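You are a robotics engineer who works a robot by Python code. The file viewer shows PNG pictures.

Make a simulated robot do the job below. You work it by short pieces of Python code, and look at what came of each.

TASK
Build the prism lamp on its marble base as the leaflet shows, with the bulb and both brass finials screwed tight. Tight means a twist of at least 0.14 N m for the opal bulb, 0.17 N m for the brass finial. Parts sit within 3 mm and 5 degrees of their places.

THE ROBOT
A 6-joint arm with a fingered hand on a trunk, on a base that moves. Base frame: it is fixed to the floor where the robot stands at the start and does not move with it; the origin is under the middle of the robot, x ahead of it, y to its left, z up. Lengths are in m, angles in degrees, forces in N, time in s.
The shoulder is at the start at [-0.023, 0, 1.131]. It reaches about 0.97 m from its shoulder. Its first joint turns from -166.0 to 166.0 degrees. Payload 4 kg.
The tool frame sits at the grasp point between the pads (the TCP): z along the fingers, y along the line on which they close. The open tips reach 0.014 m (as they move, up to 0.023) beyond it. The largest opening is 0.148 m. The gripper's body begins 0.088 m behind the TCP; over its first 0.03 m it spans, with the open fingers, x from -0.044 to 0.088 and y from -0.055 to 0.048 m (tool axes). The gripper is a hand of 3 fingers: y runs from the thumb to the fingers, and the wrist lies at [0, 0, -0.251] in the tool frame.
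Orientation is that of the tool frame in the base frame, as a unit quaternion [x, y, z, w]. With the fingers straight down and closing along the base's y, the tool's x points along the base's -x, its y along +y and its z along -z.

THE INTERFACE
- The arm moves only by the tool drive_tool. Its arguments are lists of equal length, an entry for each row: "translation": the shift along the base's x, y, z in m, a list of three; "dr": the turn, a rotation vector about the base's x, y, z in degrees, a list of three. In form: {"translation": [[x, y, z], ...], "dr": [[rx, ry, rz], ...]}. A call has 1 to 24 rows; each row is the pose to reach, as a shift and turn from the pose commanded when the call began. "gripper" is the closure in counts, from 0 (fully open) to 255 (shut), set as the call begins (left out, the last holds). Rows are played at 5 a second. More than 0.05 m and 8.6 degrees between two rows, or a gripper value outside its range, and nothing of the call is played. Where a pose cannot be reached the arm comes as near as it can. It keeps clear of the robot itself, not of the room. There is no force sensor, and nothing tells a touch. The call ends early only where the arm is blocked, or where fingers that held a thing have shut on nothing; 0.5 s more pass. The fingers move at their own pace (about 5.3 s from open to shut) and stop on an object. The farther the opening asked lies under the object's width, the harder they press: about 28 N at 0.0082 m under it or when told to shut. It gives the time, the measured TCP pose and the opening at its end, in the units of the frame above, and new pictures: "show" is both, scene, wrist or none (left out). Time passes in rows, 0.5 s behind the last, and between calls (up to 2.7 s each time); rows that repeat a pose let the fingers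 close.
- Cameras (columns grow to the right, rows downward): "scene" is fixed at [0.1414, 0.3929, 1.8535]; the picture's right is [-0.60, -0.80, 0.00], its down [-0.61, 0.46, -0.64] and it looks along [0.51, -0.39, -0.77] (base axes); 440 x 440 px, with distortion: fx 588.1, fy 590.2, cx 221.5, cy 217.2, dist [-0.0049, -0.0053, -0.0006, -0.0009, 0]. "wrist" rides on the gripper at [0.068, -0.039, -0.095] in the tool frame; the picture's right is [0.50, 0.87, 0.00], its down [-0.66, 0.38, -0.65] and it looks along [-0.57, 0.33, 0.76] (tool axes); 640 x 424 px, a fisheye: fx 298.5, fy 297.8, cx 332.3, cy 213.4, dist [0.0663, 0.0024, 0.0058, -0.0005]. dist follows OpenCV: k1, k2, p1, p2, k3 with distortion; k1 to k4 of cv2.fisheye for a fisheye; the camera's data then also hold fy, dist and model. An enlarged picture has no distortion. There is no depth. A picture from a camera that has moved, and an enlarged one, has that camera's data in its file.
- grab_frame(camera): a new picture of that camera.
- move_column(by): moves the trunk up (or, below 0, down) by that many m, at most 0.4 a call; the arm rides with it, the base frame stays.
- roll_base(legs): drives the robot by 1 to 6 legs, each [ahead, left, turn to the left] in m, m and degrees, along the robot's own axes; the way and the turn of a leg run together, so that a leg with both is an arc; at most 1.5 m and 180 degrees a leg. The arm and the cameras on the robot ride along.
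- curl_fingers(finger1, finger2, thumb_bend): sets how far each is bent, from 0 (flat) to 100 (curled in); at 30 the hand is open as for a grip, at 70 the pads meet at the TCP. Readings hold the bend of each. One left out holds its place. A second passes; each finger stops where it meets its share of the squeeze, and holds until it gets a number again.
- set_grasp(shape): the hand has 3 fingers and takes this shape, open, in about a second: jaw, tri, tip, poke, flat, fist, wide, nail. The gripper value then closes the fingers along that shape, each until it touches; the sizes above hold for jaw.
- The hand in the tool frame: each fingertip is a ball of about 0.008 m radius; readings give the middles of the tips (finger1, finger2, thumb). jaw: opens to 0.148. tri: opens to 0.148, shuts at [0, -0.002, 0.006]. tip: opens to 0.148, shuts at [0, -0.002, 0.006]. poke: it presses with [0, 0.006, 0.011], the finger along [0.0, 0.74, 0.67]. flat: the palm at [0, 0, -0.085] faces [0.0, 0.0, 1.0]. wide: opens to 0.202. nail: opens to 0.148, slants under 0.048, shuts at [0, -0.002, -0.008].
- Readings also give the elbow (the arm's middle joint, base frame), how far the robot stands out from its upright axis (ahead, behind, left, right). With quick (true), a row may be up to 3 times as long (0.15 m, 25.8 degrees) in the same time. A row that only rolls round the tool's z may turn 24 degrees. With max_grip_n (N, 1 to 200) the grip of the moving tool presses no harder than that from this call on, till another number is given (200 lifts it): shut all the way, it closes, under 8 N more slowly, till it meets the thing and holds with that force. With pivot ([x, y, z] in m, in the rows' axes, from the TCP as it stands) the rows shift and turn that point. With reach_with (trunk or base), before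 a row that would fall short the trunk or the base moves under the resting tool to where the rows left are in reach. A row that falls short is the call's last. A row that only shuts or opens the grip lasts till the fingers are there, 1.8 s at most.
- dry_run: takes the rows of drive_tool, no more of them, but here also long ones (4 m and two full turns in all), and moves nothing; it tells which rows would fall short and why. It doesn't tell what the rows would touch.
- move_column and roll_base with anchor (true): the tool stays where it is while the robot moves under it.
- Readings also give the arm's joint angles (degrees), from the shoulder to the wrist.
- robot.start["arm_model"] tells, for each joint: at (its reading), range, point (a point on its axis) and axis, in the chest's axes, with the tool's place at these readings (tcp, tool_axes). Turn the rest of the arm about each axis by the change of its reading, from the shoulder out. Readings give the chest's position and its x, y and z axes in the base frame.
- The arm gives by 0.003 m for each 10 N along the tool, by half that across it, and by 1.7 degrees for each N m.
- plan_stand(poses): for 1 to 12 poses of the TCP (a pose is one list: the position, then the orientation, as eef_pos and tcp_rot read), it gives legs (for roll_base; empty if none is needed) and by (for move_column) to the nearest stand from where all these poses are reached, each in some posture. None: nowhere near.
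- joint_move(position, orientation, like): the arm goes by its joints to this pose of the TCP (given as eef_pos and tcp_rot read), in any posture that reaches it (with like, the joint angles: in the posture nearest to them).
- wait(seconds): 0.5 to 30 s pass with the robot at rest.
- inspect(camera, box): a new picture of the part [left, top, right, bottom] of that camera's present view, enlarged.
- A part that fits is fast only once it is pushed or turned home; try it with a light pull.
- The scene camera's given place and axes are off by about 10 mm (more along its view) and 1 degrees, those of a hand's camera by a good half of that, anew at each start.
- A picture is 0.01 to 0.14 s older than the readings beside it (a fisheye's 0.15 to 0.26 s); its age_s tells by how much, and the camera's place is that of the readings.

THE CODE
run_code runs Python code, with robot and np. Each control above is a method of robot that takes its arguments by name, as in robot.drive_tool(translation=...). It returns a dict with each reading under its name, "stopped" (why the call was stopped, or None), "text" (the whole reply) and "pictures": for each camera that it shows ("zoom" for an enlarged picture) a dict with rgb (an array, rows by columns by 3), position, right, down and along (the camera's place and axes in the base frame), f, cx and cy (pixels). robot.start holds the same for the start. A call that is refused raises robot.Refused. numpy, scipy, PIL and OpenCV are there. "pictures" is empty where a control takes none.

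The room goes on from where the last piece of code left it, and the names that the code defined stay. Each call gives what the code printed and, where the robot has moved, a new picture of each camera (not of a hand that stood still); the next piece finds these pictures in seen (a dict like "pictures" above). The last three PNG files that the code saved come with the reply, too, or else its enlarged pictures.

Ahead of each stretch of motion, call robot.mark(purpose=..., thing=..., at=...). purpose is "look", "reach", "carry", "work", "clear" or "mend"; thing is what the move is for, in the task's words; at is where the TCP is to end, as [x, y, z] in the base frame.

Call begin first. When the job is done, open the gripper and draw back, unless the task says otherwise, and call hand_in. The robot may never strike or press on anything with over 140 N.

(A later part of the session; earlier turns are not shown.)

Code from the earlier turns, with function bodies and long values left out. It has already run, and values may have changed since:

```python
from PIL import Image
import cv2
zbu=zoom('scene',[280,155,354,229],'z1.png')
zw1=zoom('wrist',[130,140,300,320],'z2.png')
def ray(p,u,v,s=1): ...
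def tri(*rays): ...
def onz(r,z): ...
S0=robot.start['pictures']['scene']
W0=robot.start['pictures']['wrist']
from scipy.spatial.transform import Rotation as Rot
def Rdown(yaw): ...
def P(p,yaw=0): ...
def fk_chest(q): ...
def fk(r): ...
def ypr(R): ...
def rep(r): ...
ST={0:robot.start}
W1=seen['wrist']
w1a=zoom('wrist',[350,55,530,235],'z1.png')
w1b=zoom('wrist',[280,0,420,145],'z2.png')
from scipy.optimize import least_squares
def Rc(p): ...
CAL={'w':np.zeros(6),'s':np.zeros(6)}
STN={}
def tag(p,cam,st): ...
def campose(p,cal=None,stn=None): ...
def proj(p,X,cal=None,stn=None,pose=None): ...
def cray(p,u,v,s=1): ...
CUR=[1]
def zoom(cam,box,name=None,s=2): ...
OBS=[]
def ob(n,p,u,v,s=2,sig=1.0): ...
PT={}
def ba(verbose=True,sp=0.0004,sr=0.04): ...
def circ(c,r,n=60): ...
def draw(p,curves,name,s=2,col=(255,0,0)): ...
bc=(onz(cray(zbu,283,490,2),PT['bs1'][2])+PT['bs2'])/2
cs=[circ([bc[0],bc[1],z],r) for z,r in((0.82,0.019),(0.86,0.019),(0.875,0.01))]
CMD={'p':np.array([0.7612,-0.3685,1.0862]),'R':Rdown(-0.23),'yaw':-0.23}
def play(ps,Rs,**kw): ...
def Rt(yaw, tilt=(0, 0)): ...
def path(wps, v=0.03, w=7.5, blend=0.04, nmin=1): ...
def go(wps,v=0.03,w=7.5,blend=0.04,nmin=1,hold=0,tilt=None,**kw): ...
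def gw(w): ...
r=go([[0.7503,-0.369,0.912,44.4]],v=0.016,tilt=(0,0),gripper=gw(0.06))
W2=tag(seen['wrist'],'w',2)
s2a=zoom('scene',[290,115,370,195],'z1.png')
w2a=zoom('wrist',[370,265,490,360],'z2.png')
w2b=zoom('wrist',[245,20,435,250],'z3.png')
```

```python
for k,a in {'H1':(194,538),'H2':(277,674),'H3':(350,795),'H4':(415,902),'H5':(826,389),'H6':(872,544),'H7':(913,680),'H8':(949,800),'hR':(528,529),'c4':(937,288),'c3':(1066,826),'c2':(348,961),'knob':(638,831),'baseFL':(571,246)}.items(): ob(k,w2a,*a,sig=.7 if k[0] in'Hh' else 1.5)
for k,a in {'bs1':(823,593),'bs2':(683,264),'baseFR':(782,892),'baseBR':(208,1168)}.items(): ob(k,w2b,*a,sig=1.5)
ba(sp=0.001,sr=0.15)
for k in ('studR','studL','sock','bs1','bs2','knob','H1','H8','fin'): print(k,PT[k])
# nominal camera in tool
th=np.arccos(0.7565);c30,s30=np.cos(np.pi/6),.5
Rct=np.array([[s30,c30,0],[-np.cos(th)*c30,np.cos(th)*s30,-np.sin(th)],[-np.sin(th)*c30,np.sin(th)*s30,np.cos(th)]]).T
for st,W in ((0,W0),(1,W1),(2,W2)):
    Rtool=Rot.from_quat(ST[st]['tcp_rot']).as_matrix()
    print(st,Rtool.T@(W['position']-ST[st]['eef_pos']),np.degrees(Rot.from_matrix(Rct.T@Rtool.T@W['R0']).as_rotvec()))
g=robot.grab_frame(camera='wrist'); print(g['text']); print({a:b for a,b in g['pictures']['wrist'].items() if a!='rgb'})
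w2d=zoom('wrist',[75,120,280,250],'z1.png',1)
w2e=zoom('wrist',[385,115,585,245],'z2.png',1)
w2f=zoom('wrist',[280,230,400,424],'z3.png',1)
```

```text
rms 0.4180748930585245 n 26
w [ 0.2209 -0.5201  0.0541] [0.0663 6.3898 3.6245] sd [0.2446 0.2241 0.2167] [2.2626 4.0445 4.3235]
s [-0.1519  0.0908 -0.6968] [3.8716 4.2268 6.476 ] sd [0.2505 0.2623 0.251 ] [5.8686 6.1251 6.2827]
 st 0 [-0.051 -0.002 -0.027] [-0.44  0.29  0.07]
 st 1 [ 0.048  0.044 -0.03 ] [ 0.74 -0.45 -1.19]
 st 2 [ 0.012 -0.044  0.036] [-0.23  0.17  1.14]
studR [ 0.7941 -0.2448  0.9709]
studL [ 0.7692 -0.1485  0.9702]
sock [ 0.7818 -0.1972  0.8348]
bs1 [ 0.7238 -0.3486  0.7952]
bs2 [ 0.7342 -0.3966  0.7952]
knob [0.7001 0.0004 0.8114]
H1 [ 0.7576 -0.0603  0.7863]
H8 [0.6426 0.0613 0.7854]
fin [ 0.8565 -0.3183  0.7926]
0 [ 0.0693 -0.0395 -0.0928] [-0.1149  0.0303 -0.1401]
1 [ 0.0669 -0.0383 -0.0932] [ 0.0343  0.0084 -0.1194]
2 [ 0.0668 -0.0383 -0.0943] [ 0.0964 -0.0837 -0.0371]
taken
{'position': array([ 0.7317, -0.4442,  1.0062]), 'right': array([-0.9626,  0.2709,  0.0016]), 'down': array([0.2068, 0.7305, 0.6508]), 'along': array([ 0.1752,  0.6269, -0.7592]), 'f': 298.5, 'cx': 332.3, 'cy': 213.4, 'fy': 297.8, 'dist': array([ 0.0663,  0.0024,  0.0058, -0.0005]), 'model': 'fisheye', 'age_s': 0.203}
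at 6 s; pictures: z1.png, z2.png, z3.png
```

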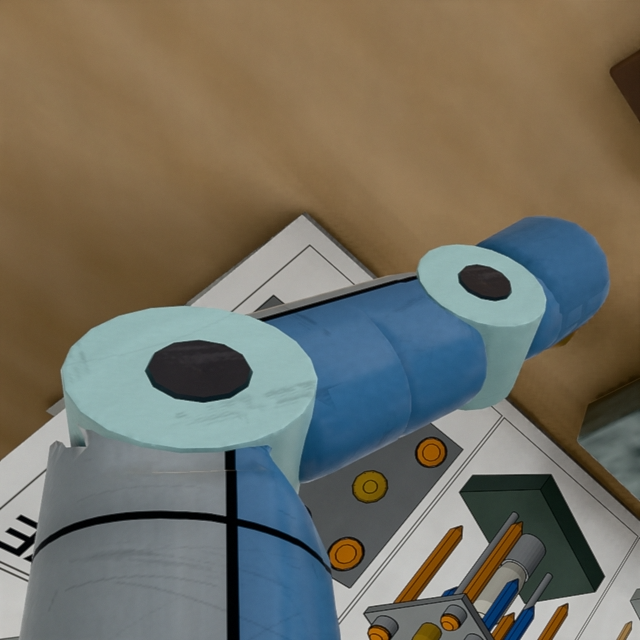

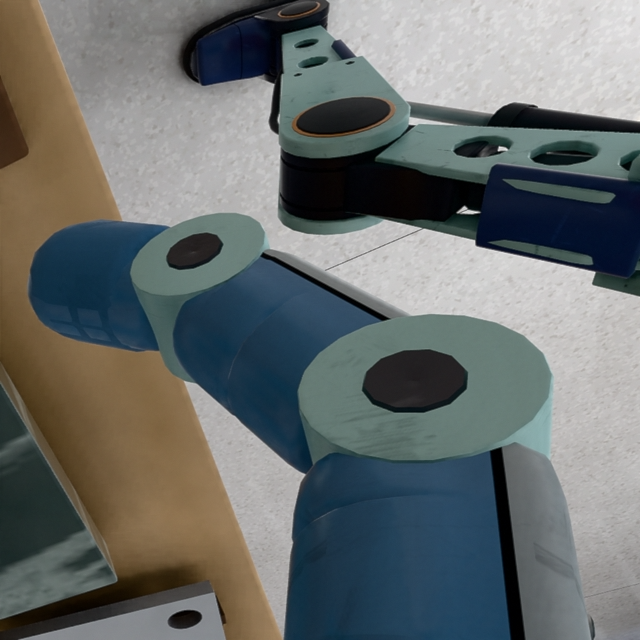

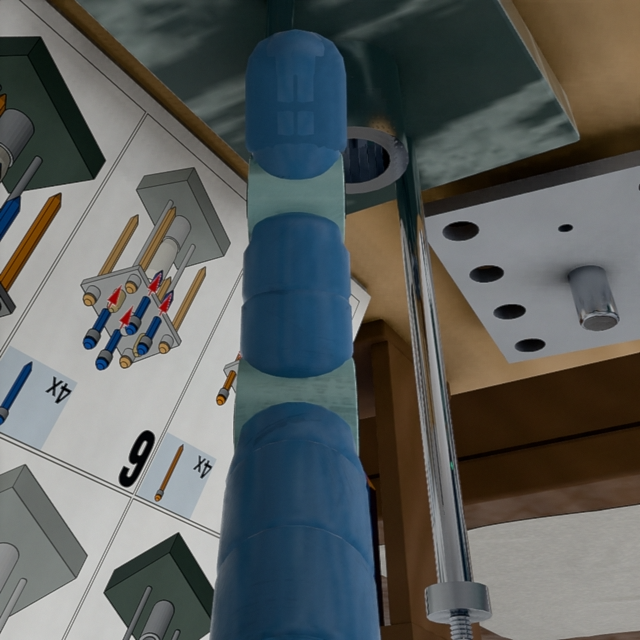

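```python
tct=np.array([0.068,-0.0392,-0.0946])
def sph(p,c,r,n=48):
    R,o=campose(p); d=np.array(c)-o; L=np.linalg.norm(d); d/=L
    u=np.cross(d,[0,0,1.]);u/=np.linalg.norm(u);v=np.cross(d,u);a=np.linspace(0,2*np.pi,n)[:,None]
    return np.array(c)-d*r*r/L+r*np.sqrt(1-(r/L)**2)*(np.cos(a)*u+np.sin(a)*v)
def toolpose(p):
    # tool pose implied by the wrist picture's pose and its station correction
    R,o=campose(p); c=CAL['w']; Rn=R@Rot.from_rotvec(c[:3]).as_matrix().T; on=o-Rn@c[3:]
    Rtool=Rn@Rct.T; return Rtool,on-Rtool@tct
def tipsT(rr,z=0.006): return np.array([[rr*c30,rr*.5,z],[-rr*c30,rr*.5,z],[0,-rr,z]])
Rtl,otl=toolpose(W2);print(otl,ypr(Rot.from_matrix(Rtl)))
T=tipsT(0.038)@Rtl.T+otl
w2g=zoom('wrist',[195,110,480,330])
draw(w2g,[sph(w2g,t,0.008) for t in T],'z1.png')
draw(s2a,[sph(s2a,t,0.008) for t in T],'z2.png')
Rtl0,otl0=toolpose(W1);T0=tipsT(0.082)@Rtl0.T+otl0
draw(W1,[sph(W1,t,0.008) for t in T0],'z3.png')
```

```text
[ 0.7526 -0.3688  0.9124] [44.31  0.11  0.19]
at 6 s; pictures: z1.png, z2.png, z3.png
```

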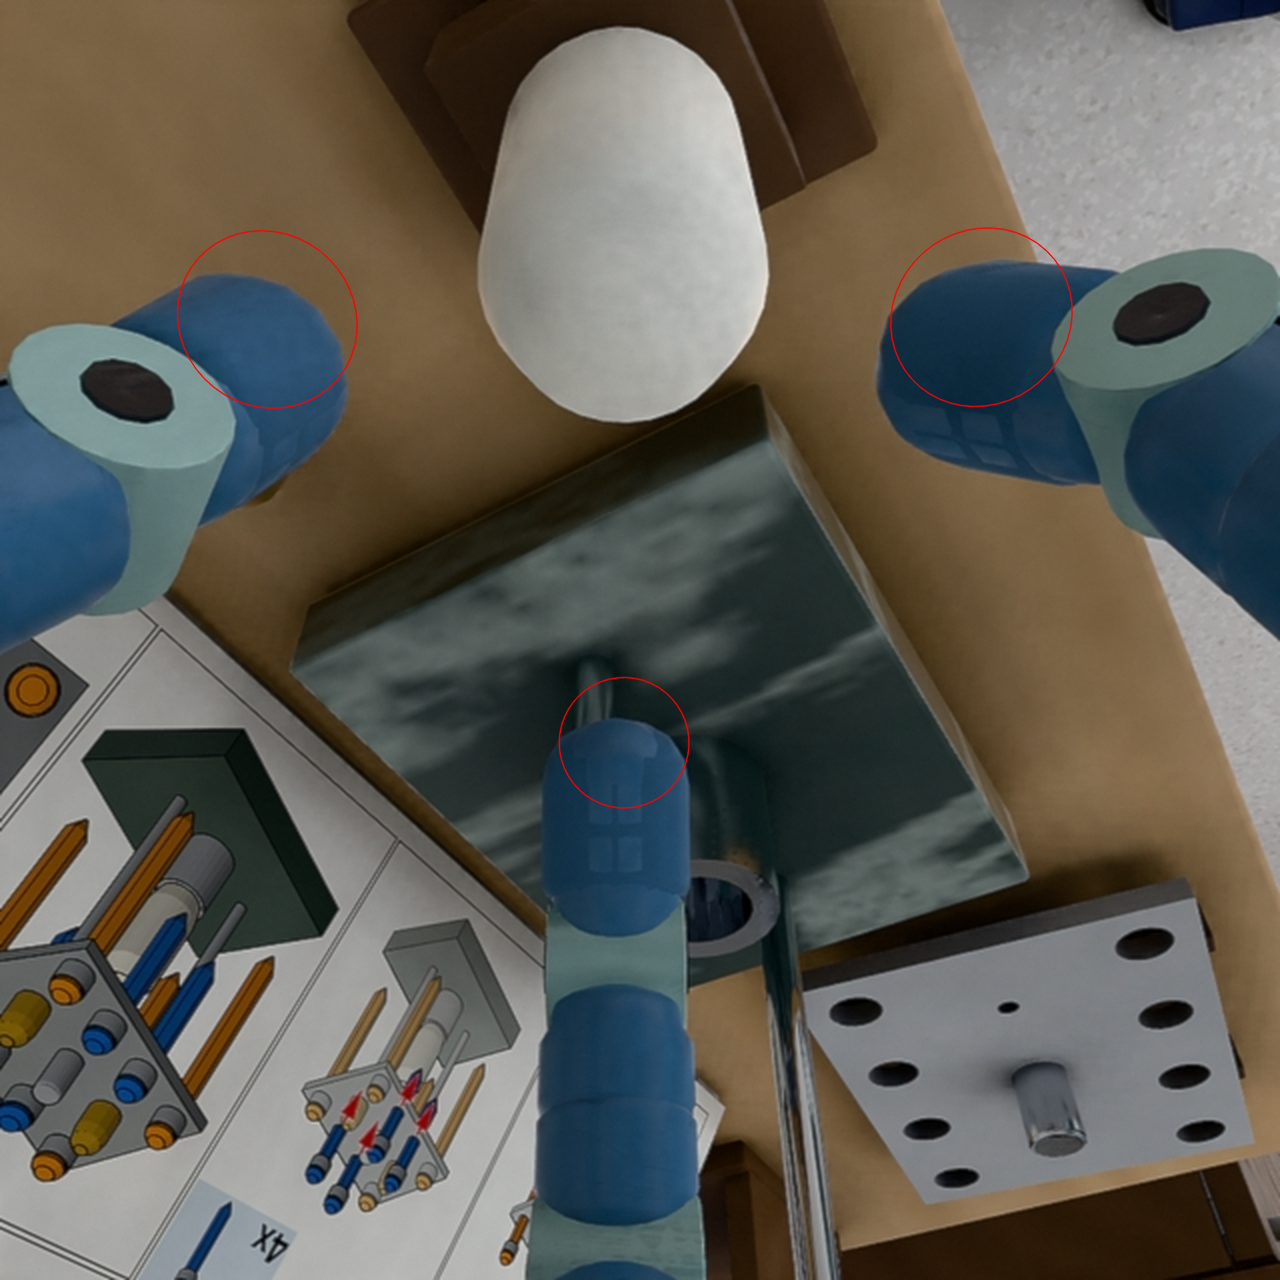

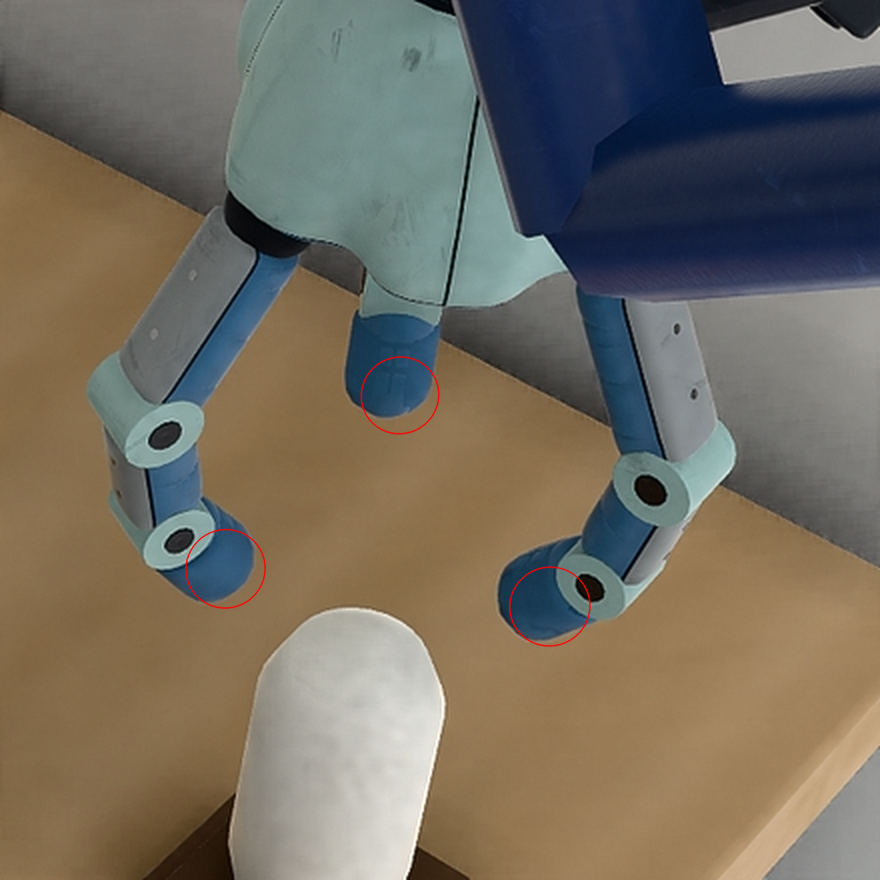

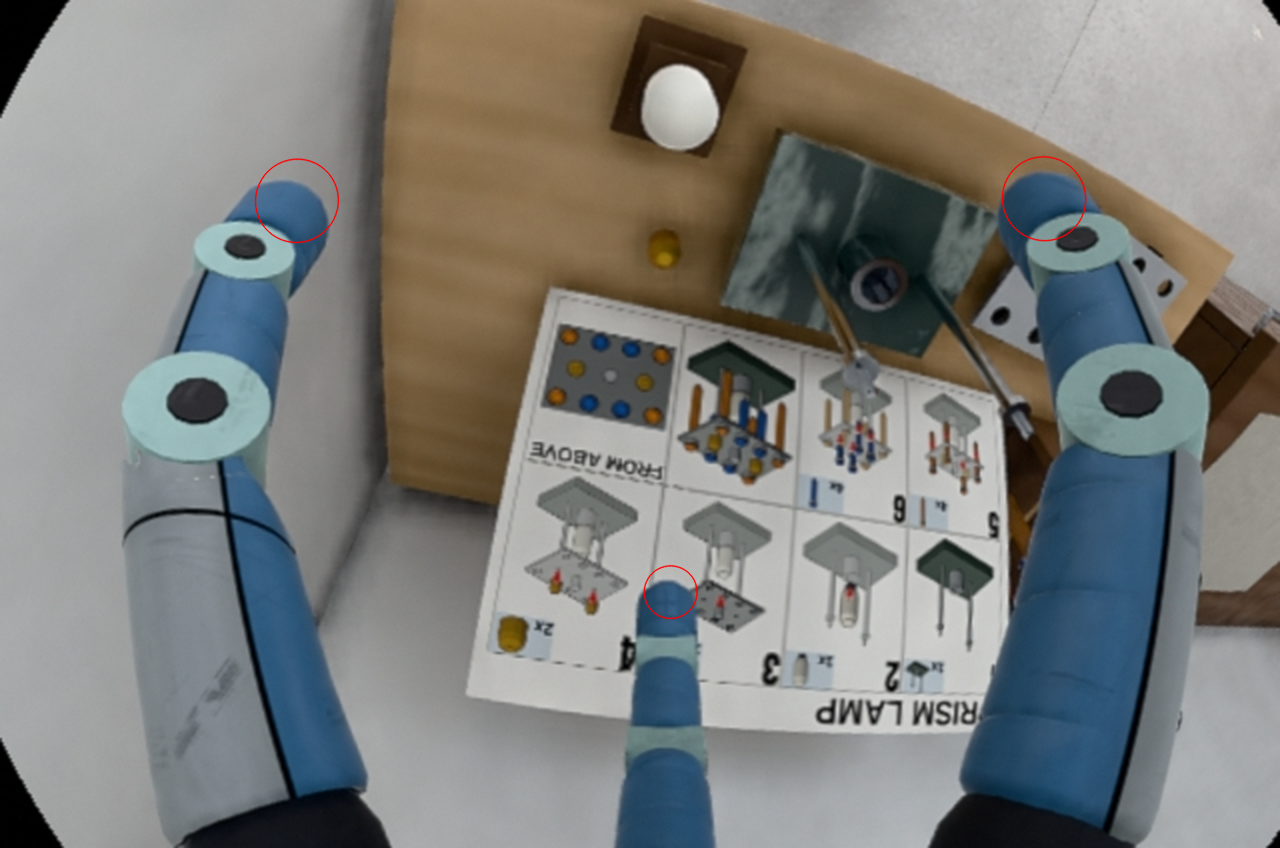

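```python
TOB=[] # tool point, wrist pic for the tool pose, pic, uv, sigma
def tob(X,Wp,p,u,v,s=2,sig=3): TOB.append((np.array(X),Wp,p,np.array([(u+.5)/s-.5,(v+.5)/s-.5]),sig))
for X,a,b in zip(tipsT(0.038),[(972,358),(617,785),(252,368)],[(540,598),(213,561),(389,376)]):
    tob(X,W2,w2g,*a,sig=4);tob(X,W2,s2a,*b,sig=2)
for X,a in zip(tipsT(0.082),[(1043,215),(667,608),(284,223)]): tob(X,W1,W1,*a,sig=2)
WP={0:W0,1:W1,2:W2}
def toolpose(p,stn=None):
    stn=STN if stn is None else stn
    s=stn.get(p['st'],np.zeros(6)); Rtool=Rot.from_rotvec(s[:3]).as_matrix()@p['R0']@Rct.T
    return Rtool,p['position']+s[3:]-Rtool@tct
def ba(verbose=True,sp=0.001,sr=0.12):
    names=sorted({o[0] for o in OBS}); names=[n for n in names if len({(o[1]['cam'],o[1]['st'] if o[1]['cam']=='w' else 0) for o in OBS if o[0]==n})>1]
    obs=[o for o in OBS if o[0] in names]; idx={n:i for i,n in enumerate(names)}
    sts=sorted({o[1]['st'] for o in obs if o[1]['cam']=='w'})
    for o in obs:
        if o[1]['cam']=='w': WP.setdefault(o[1]['st'],o[1])
    X0=np.array([tri(*[cray(o[1],*o[2]) for o in obs if o[0]==n])[0] for n in names])
    groups={}
    for o in obs: groups.setdefault(id(o[1]),[]).append(o)
    G=[(g[0][1],np.array([idx[o[0]] for o in g]),np.array([o[2] for o in g]),np.array([o[3] for o in g])[:,None],[o[0] for o in g]) for g in groups.values()]
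    ns=len(sts); RD={s:(np.array(ST[s]['eef_pos']),Rot.from_quat(ST[s]['tcp_rot']).as_matrix()) for s in sts}
    def un(x): return {'w':x[:6],'s':x[6:12]},{s:x[12+6*i:18+6*i] for i,s in enumerate(sts)},x[12+6*ns:].reshape(-1,3)
    pri=np.r_[[np.radians(.6)]*3,[.005]*3,[np.radians(1)]*3,[.01,.01,.02],([np.radians(sr)]*3+[sp]*3)*ns]
    def f(x):
        cal,stn,X=un(x); out=[((proj(p,X[i],cal,stn)-uv)/sg).ravel() for p,i,uv,sg,_ in G]+[x[:12+6*ns]/pri]
        TP={s:toolpose(WP[s],stn) for s in sts}
        for Xt,Wp,p,uv,sg in TOB:
            R_,o_=TP[Wp['st']]; out.append((proj(p,R_@Xt+o_,cal,stn)[0]-uv)/sg)
        for s in sts:
            R_,o_=TP[s]; M=R_@RD[s][1].T
            out+= [(o_-RD[s][0])/sp,np.array([M[2,1],M[0,2],M[1,0]])/np.radians(sr)]
        hz=X[[idx['H%d'%i] for i in range(1,9)],2]; out.append((hz-hz.mean())/0.0001)
        return np.concatenate(out)
    x0=np.r_[CAL['w'],CAL['s'],np.concatenate([STN.get(s,np.zeros(6)) for s in sts]),X0.ravel()]
    s=least_squares(f,x0,x_scale=1e-3,loss='soft_l1',f_scale=2,max_nfev=12)
    cal,stn,X=un(s.x); CAL.update(cal);STN.update(stn);PT.update(dict(zip(names,X)))
    sd=np.sqrt(np.diag(np.linalg.inv(s.jac.T@s.jac)))
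    if verbose:
        print('rms',np.sqrt(np.mean(s.fun**2)),'n',len(names))
        for k,o in(('w',0),('s',6)): print(k,np.degrees(cal[k][:3]),cal[k][3:]*1e3,'sd',np.degrees(sd[o:o+3]),sd[o+3:o+6]*1e3)
        for k in stn:
            R_,o_=toolpose(WP[k]);print(' st',k,np.round(np.degrees(stn[k][:3]),3),np.round(stn[k][3:]*1e3,2),'tool',o_,ypr(Rot.from_matrix(R_)))
        for p,i,uv,sg,nn in G:
            e=(proj(p,X[i])-uv)/sg
            for n,ee in zip(nn,e):
                if np.linalg.norm(ee)>3: print('  out',n,p['cam'],p['st'],ee)
ba()
for k in ('studR','studL','sock','bs1','bs2','knob','H1','H8','fin','baseFLb'): print(k,PT[k])
Rtl,otl=toolpose(W2)
def hub(p,u,v,s,ang,side,h=0.0095,Wp=None):
    R_,o_=toolpose(Wp or W2);o,d=cray(p,u,v,s);o=R_.T@(o-o_);d=R_.T@d
    e=np.array([np.cos(np.radians(ang)),np.sin(np.radians(ang)),0]);n=np.array([-e[1],e[0],0])*side
    X=o+d*(h-o@n)/(d@n);return np.round([X@e,X[2]],4)
print('f1 wrist',hub(w2e,415,380,1,30,-1),hub(w2e,195,250,1,30,-1),'scene',hub(s2a,651,490,2,30,1),hub(s2a,590,587,2,30,1))
print('f2 scene',hub(s2a,164,435,2,150,-1),hub(s2a,179,540,2,150,-1))
print('th wrist',hub(w2d,198,370,1,270,1),hub(w2d,484,282,1,270,1))
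print('open f1',hub(W1,1131,394,2,30,-1,Wp=W1),hub(W1,1077,237,2,30,-1,Wp=W1),'th',hub(W1,197,400,2,270,1,Wp=W1),hub(W1,245,246,2,270,1,Wp=W1))
```

```text
rms 0.525646062198231 n 26
w [ 0.2239 -0.5647  0.2494] [1.1129 2.1114 4.8012] sd [0.0983 0.1187 0.1283] [0.4459 0.4149 0.6132]
s [-0.3882  0.1728 -0.5436] [4.1583 1.4826 7.4701] sd [0.173  0.1686 0.1439] [3.84   4.0413 3.3317]
 st 0 [-0.039  0.054 -0.061] [0.48 0.27 1.16] tool [ 0.4306 -0.1672  1.086 ] [0.06 0.03 0.04]
 st 1 [ 0.006  0.006 -0.061] [ 0.38 -1.64 -0.45] tool [ 0.7621 -0.3698  1.0851] [-0.19 -0.11 -0.04]
 st 2 [0.114 0.055 0.019] [-0.84  0.41  0.91] tool [ 0.7518 -0.3684  0.9123] [44.3   0.21  0.09]
studR [ 0.7918 -0.2463  0.9677]
studL [ 0.7671 -0.1499  0.9672]
sock [ 0.7796 -0.1985  0.8313]
bs1 [ 0.721  -0.3498  0.7913]
bs2 [ 0.7313 -0.398   0.7911]
knob [ 0.6985 -0.0005  0.8084]
H1 [ 0.7559 -0.0613  0.7828]
H8 [0.6412 0.0606 0.7828]
fin [ 0.8542 -0.3198  0.7885]
baseFLb [ 0.6953 -0.1309  0.7673]
f1 wrist [ 0.0587 -0.0449] [ 0.051  -0.0136] scene [ 0.0599 -0.0442] [ 0.0522 -0.0123]
f2 scene [ 0.0606 -0.0446] [ 0.0532 -0.0128]
th wrist [ 0.0605 -0.0462] [ 0.0447 -0.0182]
open f1 [ 0.0649 -0.0485] [ 0.076  -0.0176] th [ 0.0647 -0.0487] [ 0.0764 -0.0189]
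at 6 s; pictures: none, as the robot has not moved
```

```python
def mask_contour(p,seed,fn):
    m=fn(p['rgb'].astype(int)).astype(np.uint8); n,lab=cv2.connectedComponents(m); l=lab[int(seed[1]),int(seed[0])]
    c=max(cv2.findContours((lab==l).astype(np.uint8),cv2.RETR_EXTERNAL,cv2.CHAIN_APPROX_NONE)[0],key=len)[:,0].astype(float); return c
white=lambda a:(a.min(2)>135)&(a[...,0]-a[...,2]<35)
from scipy.spatial import ConvexHull
def sil_dist(p,pts3,c):
    h=ConvexHull(proj(p,pts3)); return (c@h.equations[:,:2].T+h.equations[:,2]).max(1)
def revolve(c,prof,ax=(0,0)):
    R=Rot.from_rotvec([-ax[1],ax[0],0]); return R.apply(np.vstack([circ([0,0,z],r,49)[:-1] for z,r in prof]))+c
C=[(p,mask_contour(p,s,white)[::4]) for p,s in((zbu,(240,180)),(w1b,(275,280)),(w2b,(300,320)))]
def bprof(x): return [(0,x[3]),(-x[4],x[3]),(x[5],x[6]),(x[7],x[8]),(-x[9],x[10])]
x0=np.array([0.7505,-0.3685,0.852,0.0195,0.048,0.009,0.015,0.014,0.008,0.058,0.015])
s=least_squares(lambda x:np.concatenate([sil_dist(p,revolve(x[:3],bprof(x)),c) for p,c in C]+[(x-x0)/0.003]),x0,x_scale=1e-3,loss='soft_l1');print(s.x,np.std(s.fun));BX=s.x
def finger(rho):
    L=[0.0525,0.033,0.0244]
    def pts(q):
        a=np.cumsum([q[0],-q[1],-.6*q[1]]);return np.cumsum(np.r_[[[0.038,-0.095]],np.c_[L*np.sin(a),L*np.cos(a)]],0)
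    return pts(least_squares(lambda q:pts(q)[-1]-[rho,0.006],[.3,.6]).x)
print(finger(.038),finger(.082))
def handpts(rhos):
    out=[]
    for rho,ang in zip(rhos,(30,150,270)):
        f=finger(rho); q=np.vstack([np.linspace(f[i],f[i+1],15) for i in range(3)]);a=np.radians(ang)
        out.append(np.c_[q[:,0]*np.cos(a),q[:,0]*np.sin(a),q[:,1]])
    return np.vstack(out)
def cyl_d(Q,c,r,z0,z1):
    dr=np.hypot(Q[:,0]-c[0],Q[:,1]-c[1])-r;dz=np.maximum(z0-Q[:,2],Q[:,2]-z1)
    return np.where((dr<0)&(dz<0),np.maximum(dr,dz),np.hypot(np.maximum(dr,0),np.maximum(dz,0)))
for d in (0,0.012,0.016,0.018,0.02):
    rho=(-d+np.sqrt(d*d-4*(d*d-.0275**2)))/2
    for op in (0,0.004):
        H=handpts([rho+op,rho+op,.0275+d+op])+[0,d,0]; res=[]
        for dy in (0,5,10,15,20,25,30):
            Q=Rdown(-90+dy).apply(H)+[0,0,0.892]
            res.append(min(min(cyl_d(Q,[0,y],r,z0,z1).min() for r,z0,z1 in((.0045,.79,.945),(.009,.9445,.951),(.003,.95,.9675))) for y in(-.0497,.0497))-0.0095)
        print(d,round(rho,4),op,np.round(np.array(res)*1e3,1))
cs=[]
for k in('studR','studL'):
    c=PT[k];cs+=[circ([c[0],c[1],z],r) for z,r in((c[2]-.001,.003),(.951,.009),(.945,.009),(.79,.0045))]
cs+=[circ(PT['sock'],.0135),circ(PT['sock'],.02)]
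draw(w1a,cs,'z1.png')
```

```text
[ 0.7482 -0.3686  0.8595  0.0177  0.0561  0.0053  0.0142  0.0128  0.0067  0.0631  0.0166] 5.742890809800937
[[ 0.038  -0.095 ]
 [ 0.0584 -0.0466]
 [ 0.0514 -0.0144]
 [ 0.038   0.006 ]] [[ 0.038  -0.095 ]
 [ 0.059  -0.0469]
 [ 0.0722 -0.0166]
 [ 0.0819  0.0058]]
0 0.0275 0 [  6.9   2.8  -1.4  -5.6  -9.8 -12.4 -13.9]
0 0.0275 0.004 [  7.4   3.1  -1.1  -5.4  -9.5 -12.5 -13.8]
0.012 0.0195 0 [17.6 13.4  9.2  4.9  0.6 -3.7 -8.1]
0.012 0.0195 0.004 [18.  13.8  9.5  5.2  0.9 -3.4 -7.7]
0.016 0.0158 0 [20.9 16.8 12.6  8.3  4.  -0.3 -4.6]
0.016 0.0158 0.004 [21.4 17.2 12.9  8.6  4.3 -0.  -4.3]
0.018 0.0137 0 [22.6 18.5 14.3 10.1  5.8  1.4 -2.9]
0.018 0.0137 0.004 [23.  18.9 14.6 10.3  6.   1.7 -2.6]
0.02 0.0114 0 [24.2 20.1 16.  11.8  7.5  3.2 -1.2]
0.02 0.0114 0.004 [24.7 20.5 16.3 12.   7.7  3.3 -1. ]
at 6 s; pictures: z1.png
```

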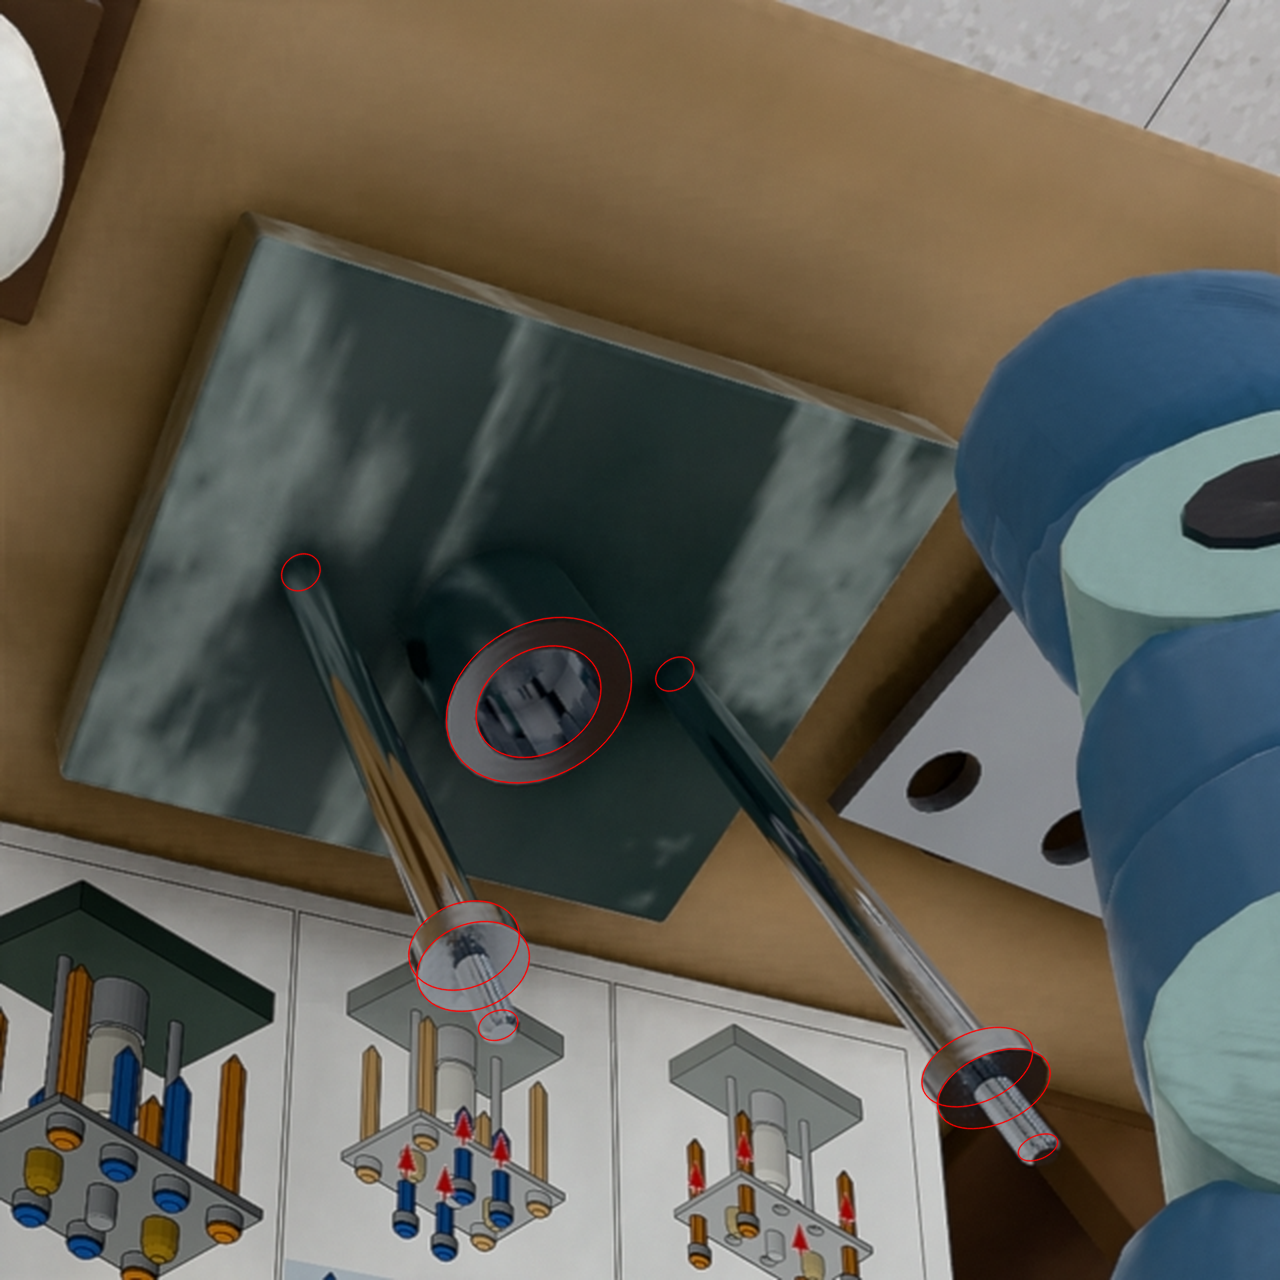

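```python
white=lambda a:(a[...,2]>95)&(a[...,2]>0.72*a[...,0])
C=[(p,mask_contour(p,s,white)[::4]) for p,s in((zbu,(240,180)),(w1b,(275,280)),(w2b,(300,320)))]
s=least_squares(lambda x:np.concatenate([sil_dist(p,revolve(x[:3],bprof(x)),c) for p,c in C]+[(x-x0)/0.003]),x0,x_scale=1e-3,loss='soft_l1');print(s.x,np.std(s.fun));BX=s.x
cs=[circ(BX[:3]+[0,0,z],r) for z,r in bprof(BX)]
draw(zbu,cs,'z1.png',1);draw(w2b,cs,'z2.png',1)
```

```text
[ 0.7502 -0.3688  0.8513  0.0197  0.0478  0.0117  0.0148  0.014   0.008   0.0599  0.0157] 0.9165374063364259
at 6 s; pictures: z1.png, z2.png
```

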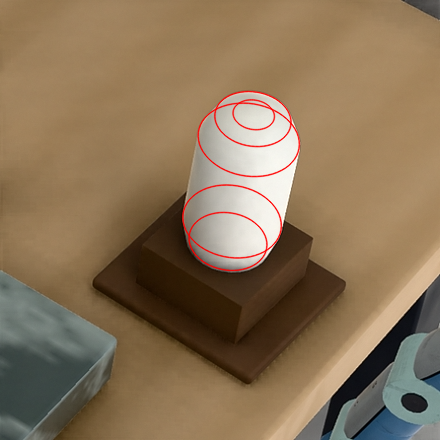

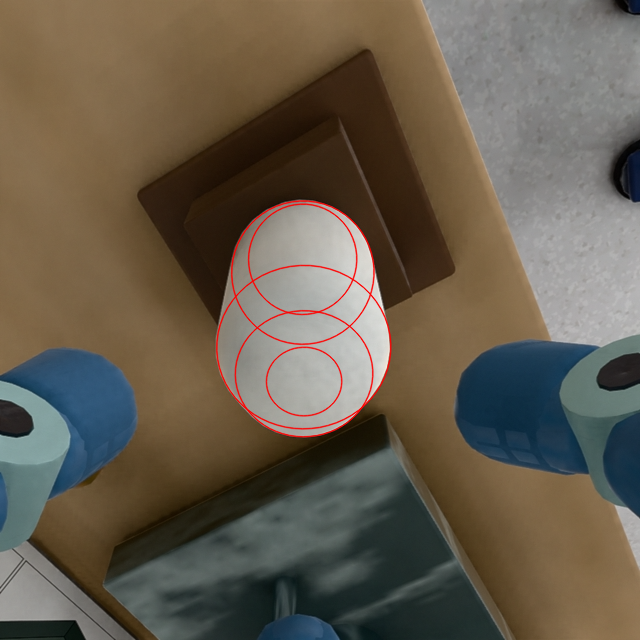

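```python
CMD['p']=CMD['p']+[0.0015,0,0.0004]
def bend(rho): return 30+(0.082-rho)/0.00185
def curl(f1,f2,th):
    r=robot.curl_fingers(finger1=float(f1),finger2=float(f2),thumb_bend=float(th));CUR[0]+=1;ST[CUR[0]]=r;print('st',CUR[0]);rep(r)
    extra=[l for l in r['text'].split('\n') if l.split(':')[0] not in robot.start]
    if extra: print('  EXTRA',extra)
    return r
def off(c,yaw,d=0.0185): return [c[0]+d*np.cos(np.radians(90+yaw)),c[1]+d*np.sin(np.radians(90+yaw))]
g=off(BX,-53.6)
robot.mark(purpose='reach',thing='opal bulb',at=[*g,0.851])
curl(63.5,63.5,46)
r=go([[*g,0.895,-53.6],[*g,0.851,-53.6]],v=0.015,w=8,blend=0.008,max_grip_n=12)
```

```text
st 3
t 6.5 stopped None pos [0.7525, -0.3704, 0.9113] ypr [44.16  0.21  0.09] fk [ 0.7532 -0.3711  0.9139] [44.24  0.1   0.19] w 0.0504 
  J [20.8, 27.1, 0.0, 110.1, 4.0, 36.1, -158.3] bend [63.0, 63.0, 46.0] tips [[0.0188, 0.0111, 0.0072], [-0.0195, 0.0103, 0.0055], [0.0004, -0.0519, 0.0061]]
st 4 cmd [ 0.7651 -0.3578  0.851 ] [-53.6   0.    0. ]
t 10.4 stopped None pos [0.7667, -0.3593, 0.8523] ypr [-53.33  -0.    -0.26] fk [ 0.7667 -0.3619  0.8529] [-53.44  -0.11  -0.19] w 0.0504 
  J [19.1, 35.2, 0.0, 108.2, 5.2, 29.8, -60.2] bend [63.0, 63.0, 46.0] tips [[0.0188, 0.0111, 0.0072], [-0.0195, 0.0103, 0.0055], [0.0004, -0.0519, 0.0061]]
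  EXTRA ["joints allow a turn about the tool's z of: [230.0, -110.0]"]
at 10 s; pictures: scene, wrist
```

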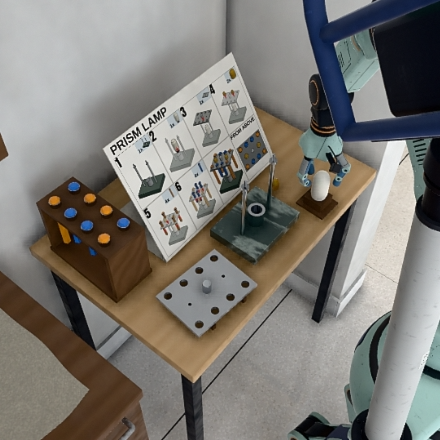

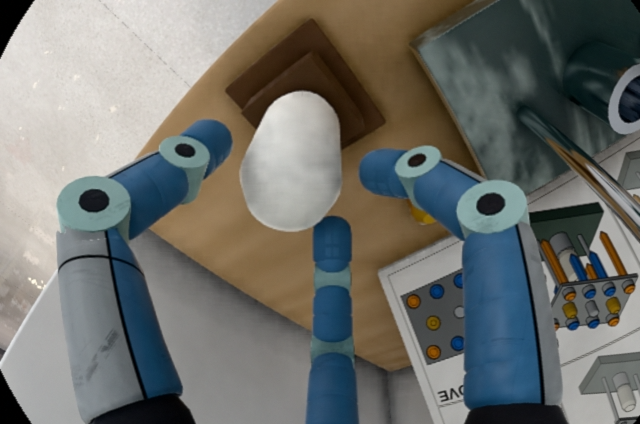

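```python
def wpic():
    W=tag(robot.grab_frame(camera='wrist')['pictures']['wrist'],'w',CUR[0]);WP[CUR[0]]=W
    R_,o_=toolpose(W);print('cam-tool',o_,ypr(Rot.from_matrix(R_)));return W
W4=wpic()
w4a=zoom('wrist',[190,10,430,250],'z1.png')
s4a=zoom('scene',[280,135,364,219],'z2.png')
def fitbulb(Cs,c0,tilt=True):
    x0=np.r_[c0,0,0]
    s=least_squares(lambda x:np.concatenate([sil_dist(p,revolve(x[:3],bprof(BX),x[3:]),c) for p,c in Cs]+[x[3:]/(0.05 if tilt else 1e-4)]),x0,x_scale=1e-3,loss='cauchy')
    print('bulb',s.x[:3],np.degrees(s.x[3:]),'med',np.median(np.abs(s.fun)));return s.x
white=lambda a:(a[...,2]>95)&(a[...,2]>0.72*a[...,0])&(a[...,2]<1.15*a[...,0])
x=fitbulb([(w4a,mask_contour(w4a,proj(w4a,BX[:3])[0],white)[::4])],BX[:3],False)
R_,o_=toolpose(W4);print('in tool',R_.T@(x[:3]-o_))
```

```text
cam-tool [ 0.7657 -0.3607  0.8507] [-53.47  -0.1   -0.15]
bulb [ 0.7506 -0.3716  0.8498] [0.0017 0.0009] med 0.4167216726664158
in tool [ 0.0002 -0.0186  0.0009]
at 10 s; pictures: z1.png, z2.png
```

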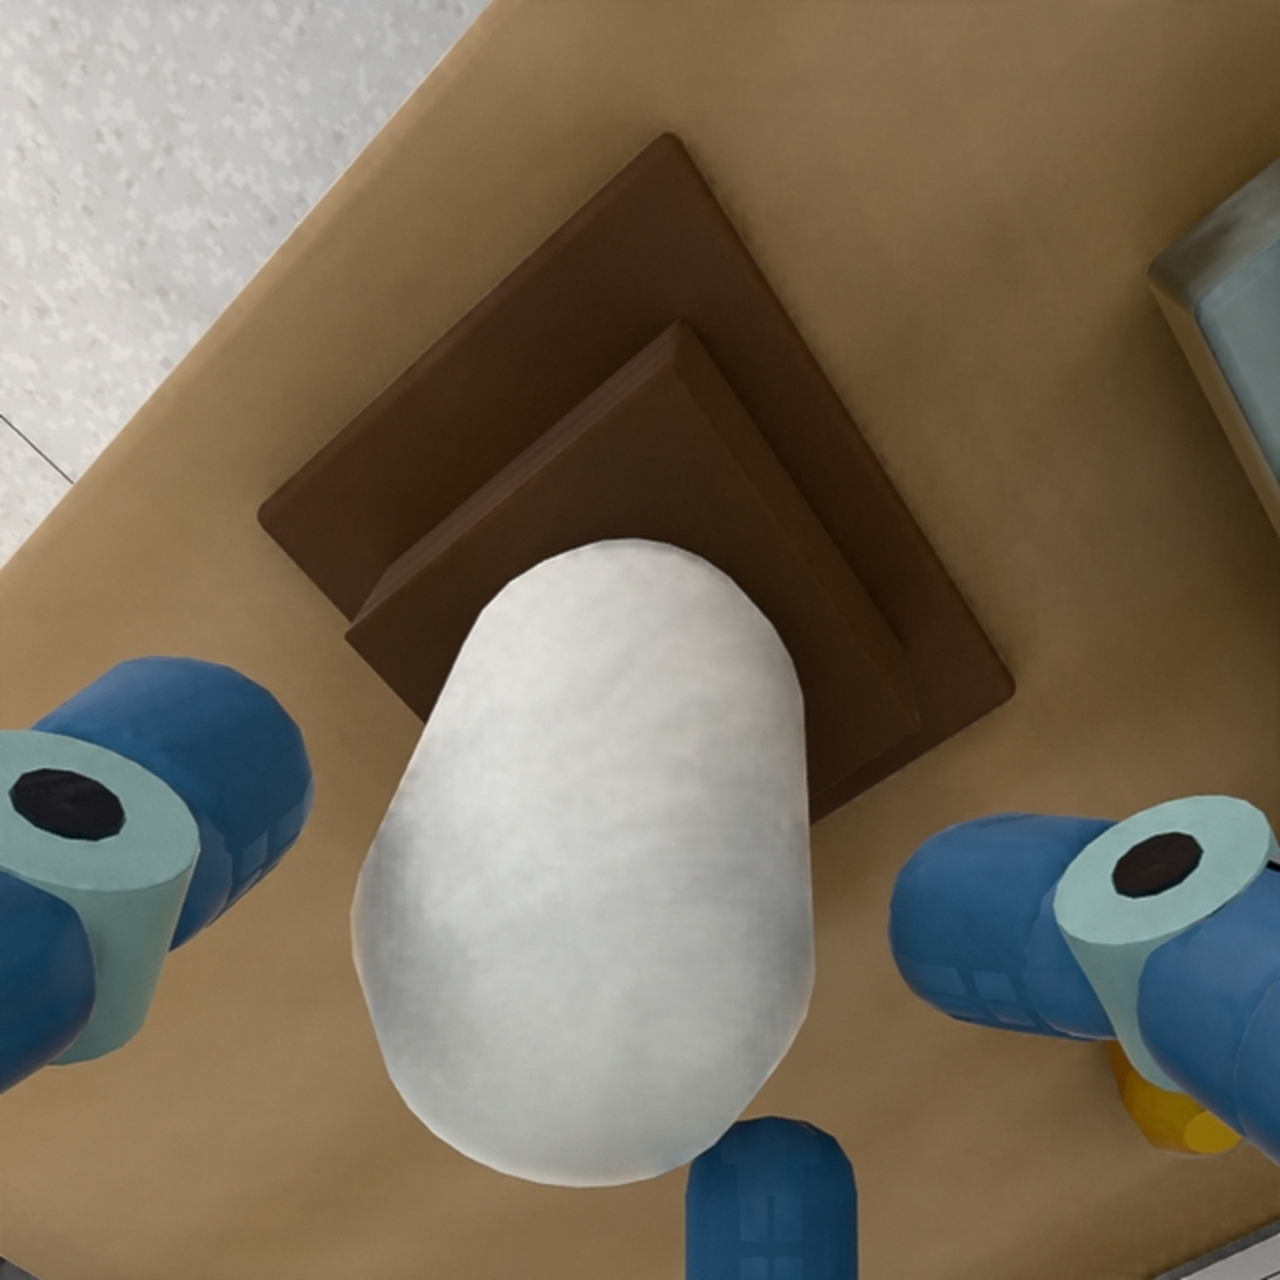

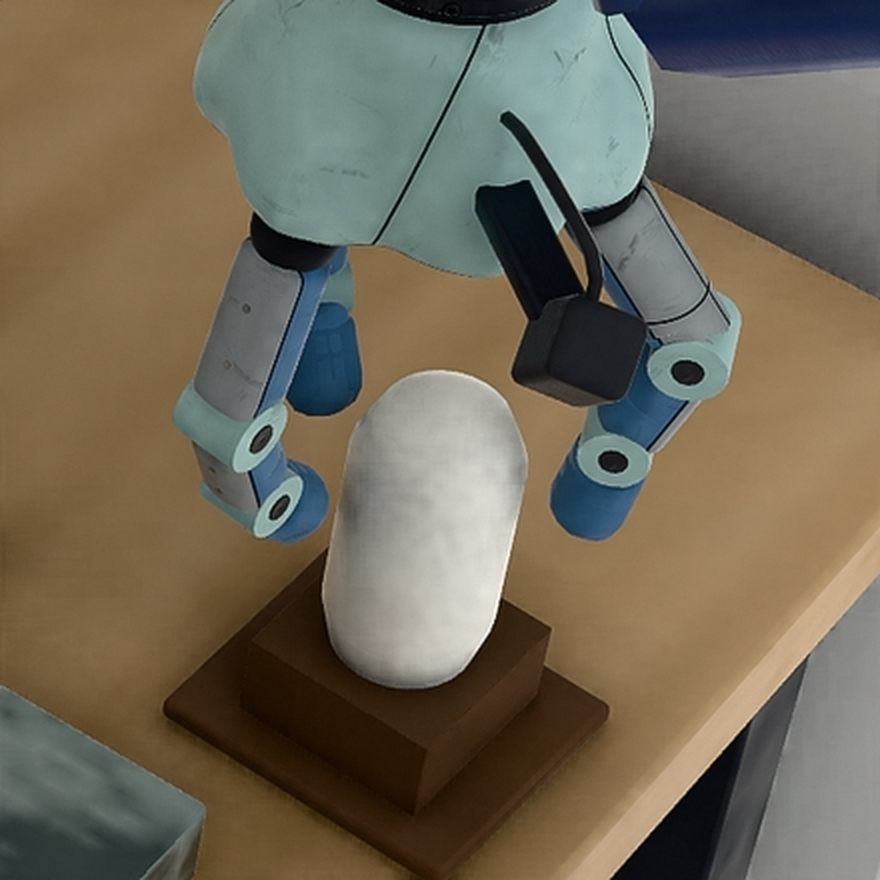

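```python
w4b=zoom('wrist',[400,0,640,180]);w4c=zoom('wrist',[370,230,480,380]);w4d=zoom('wrist',[520,170,640,380])
r=curl(69.5,69.5,53)
W5=wpic()
w5a=zoom('wrist',[190,10,430,250],'z1.png',1)
x=fitbulb([(w5a,mask_contour(w5a,proj(w5a,BX[:3])[0],white)[::4])],BX[:3],True)
R_,o_=toolpose(W5);print('in tool',R_.T@(x[:3]-o_))
```

```text
st 5
t 11.6 stopped None pos [0.7672, -0.3588, 0.8526] ypr [-53.33  -0.26  -0.26] fk [ 0.7673 -0.3616  0.8538] [-53.42  -0.23  -0.19] w 0.0352 
  J [19.1, 35.1, 0.0, 108.2, 5.3, 29.8, -60.3] bend [65.0, 65.0, 53.0] tips [[0.0136, 0.0083, 0.0087], [-0.0126, 0.0077, 0.0093], [-0.0004, -0.0396, 0.0062]]
cam-tool [ 0.7665 -0.3596  0.8516] [-53.39  -0.23  -0.22]
bulb [ 0.7573 -0.3691  0.8491] [5.3324 0.3408] med 0.8609847121811924
in tool [-0.0021 -0.013   0.0024]
at 12 s; pictures: scene, wrist, z1.png
```

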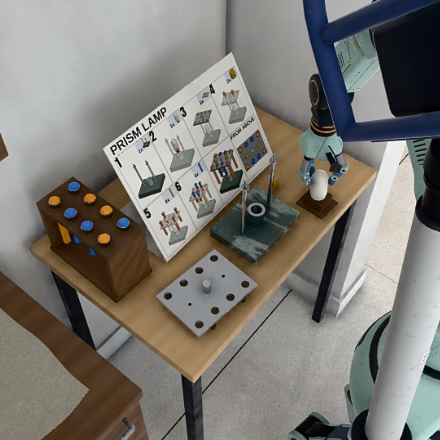

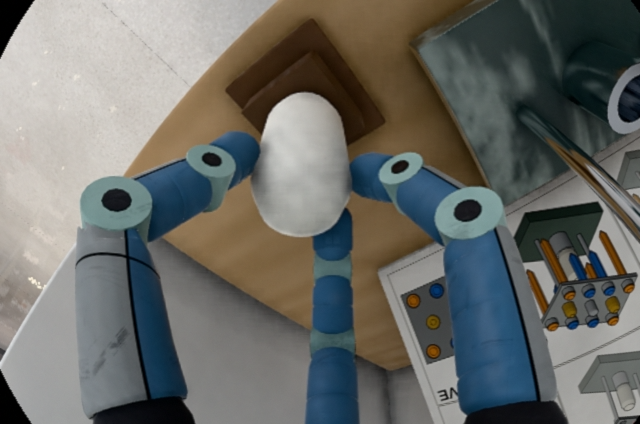

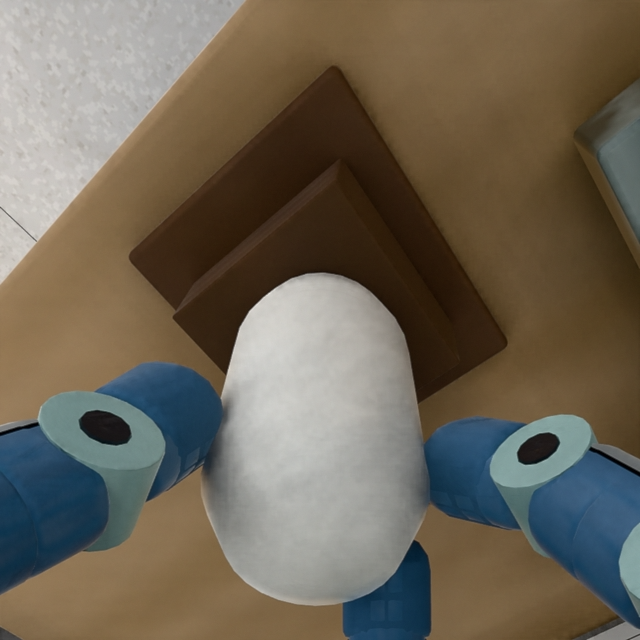

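```python
def bulbnow(c0,sbox=None,name='z1.png'):
    W=wpic();wa=zoom('wrist',[190,10,430,250],name,1);R_,o_=toolpose(W)
    x=fitbulb([(wa,mask_contour(wa,proj(wa,c0)[0],white)[::4])],c0,True)
    print('in tool',R_.T@(x[:3]-o_),'axis',np.degrees(R_.T@np.r_[x[3:],1])[:2])
    u,v=proj(S0,np.array(c0)-[0,0,.035])[0];sa=zoom('scene',[u-37,v-37,u+37,v+37],'z2.png')
    return W,wa,sa,x
r=curl(70,70,50.3)
W,wa,sa,x=bulbnow(BX[:3])
```

```text
st 6
t 12.9 stopped None pos [0.7667, -0.3607, 0.8515] ypr [-53.33  -0.    -0.26] fk [ 0.7669 -0.3612  0.8528] [-53.26  -0.08  -0.15] w 0.036 
  J [19.0, 35.2, 0.0, 108.2, 5.1, 29.8, -60.2] bend [69.0, 70.0, 51.0] tips [[0.0076, 0.0058, 0.0057], [-0.0055, 0.0058, 0.0064], [-0.0001, -0.0443, 0.0055]]
cam-tool [ 0.7657 -0.3606  0.851 ] [-53.39  -0.08  -0.13]
bulb [ 0.7503 -0.3745  0.8493] [-0.1146 -2.7129] med 0.7672168904873047
in tool [-0.0019 -0.0207  0.0017] axis [-2.0529 -1.5689]
at 13 s; pictures: scene, wrist, z1.png, z2.png
```

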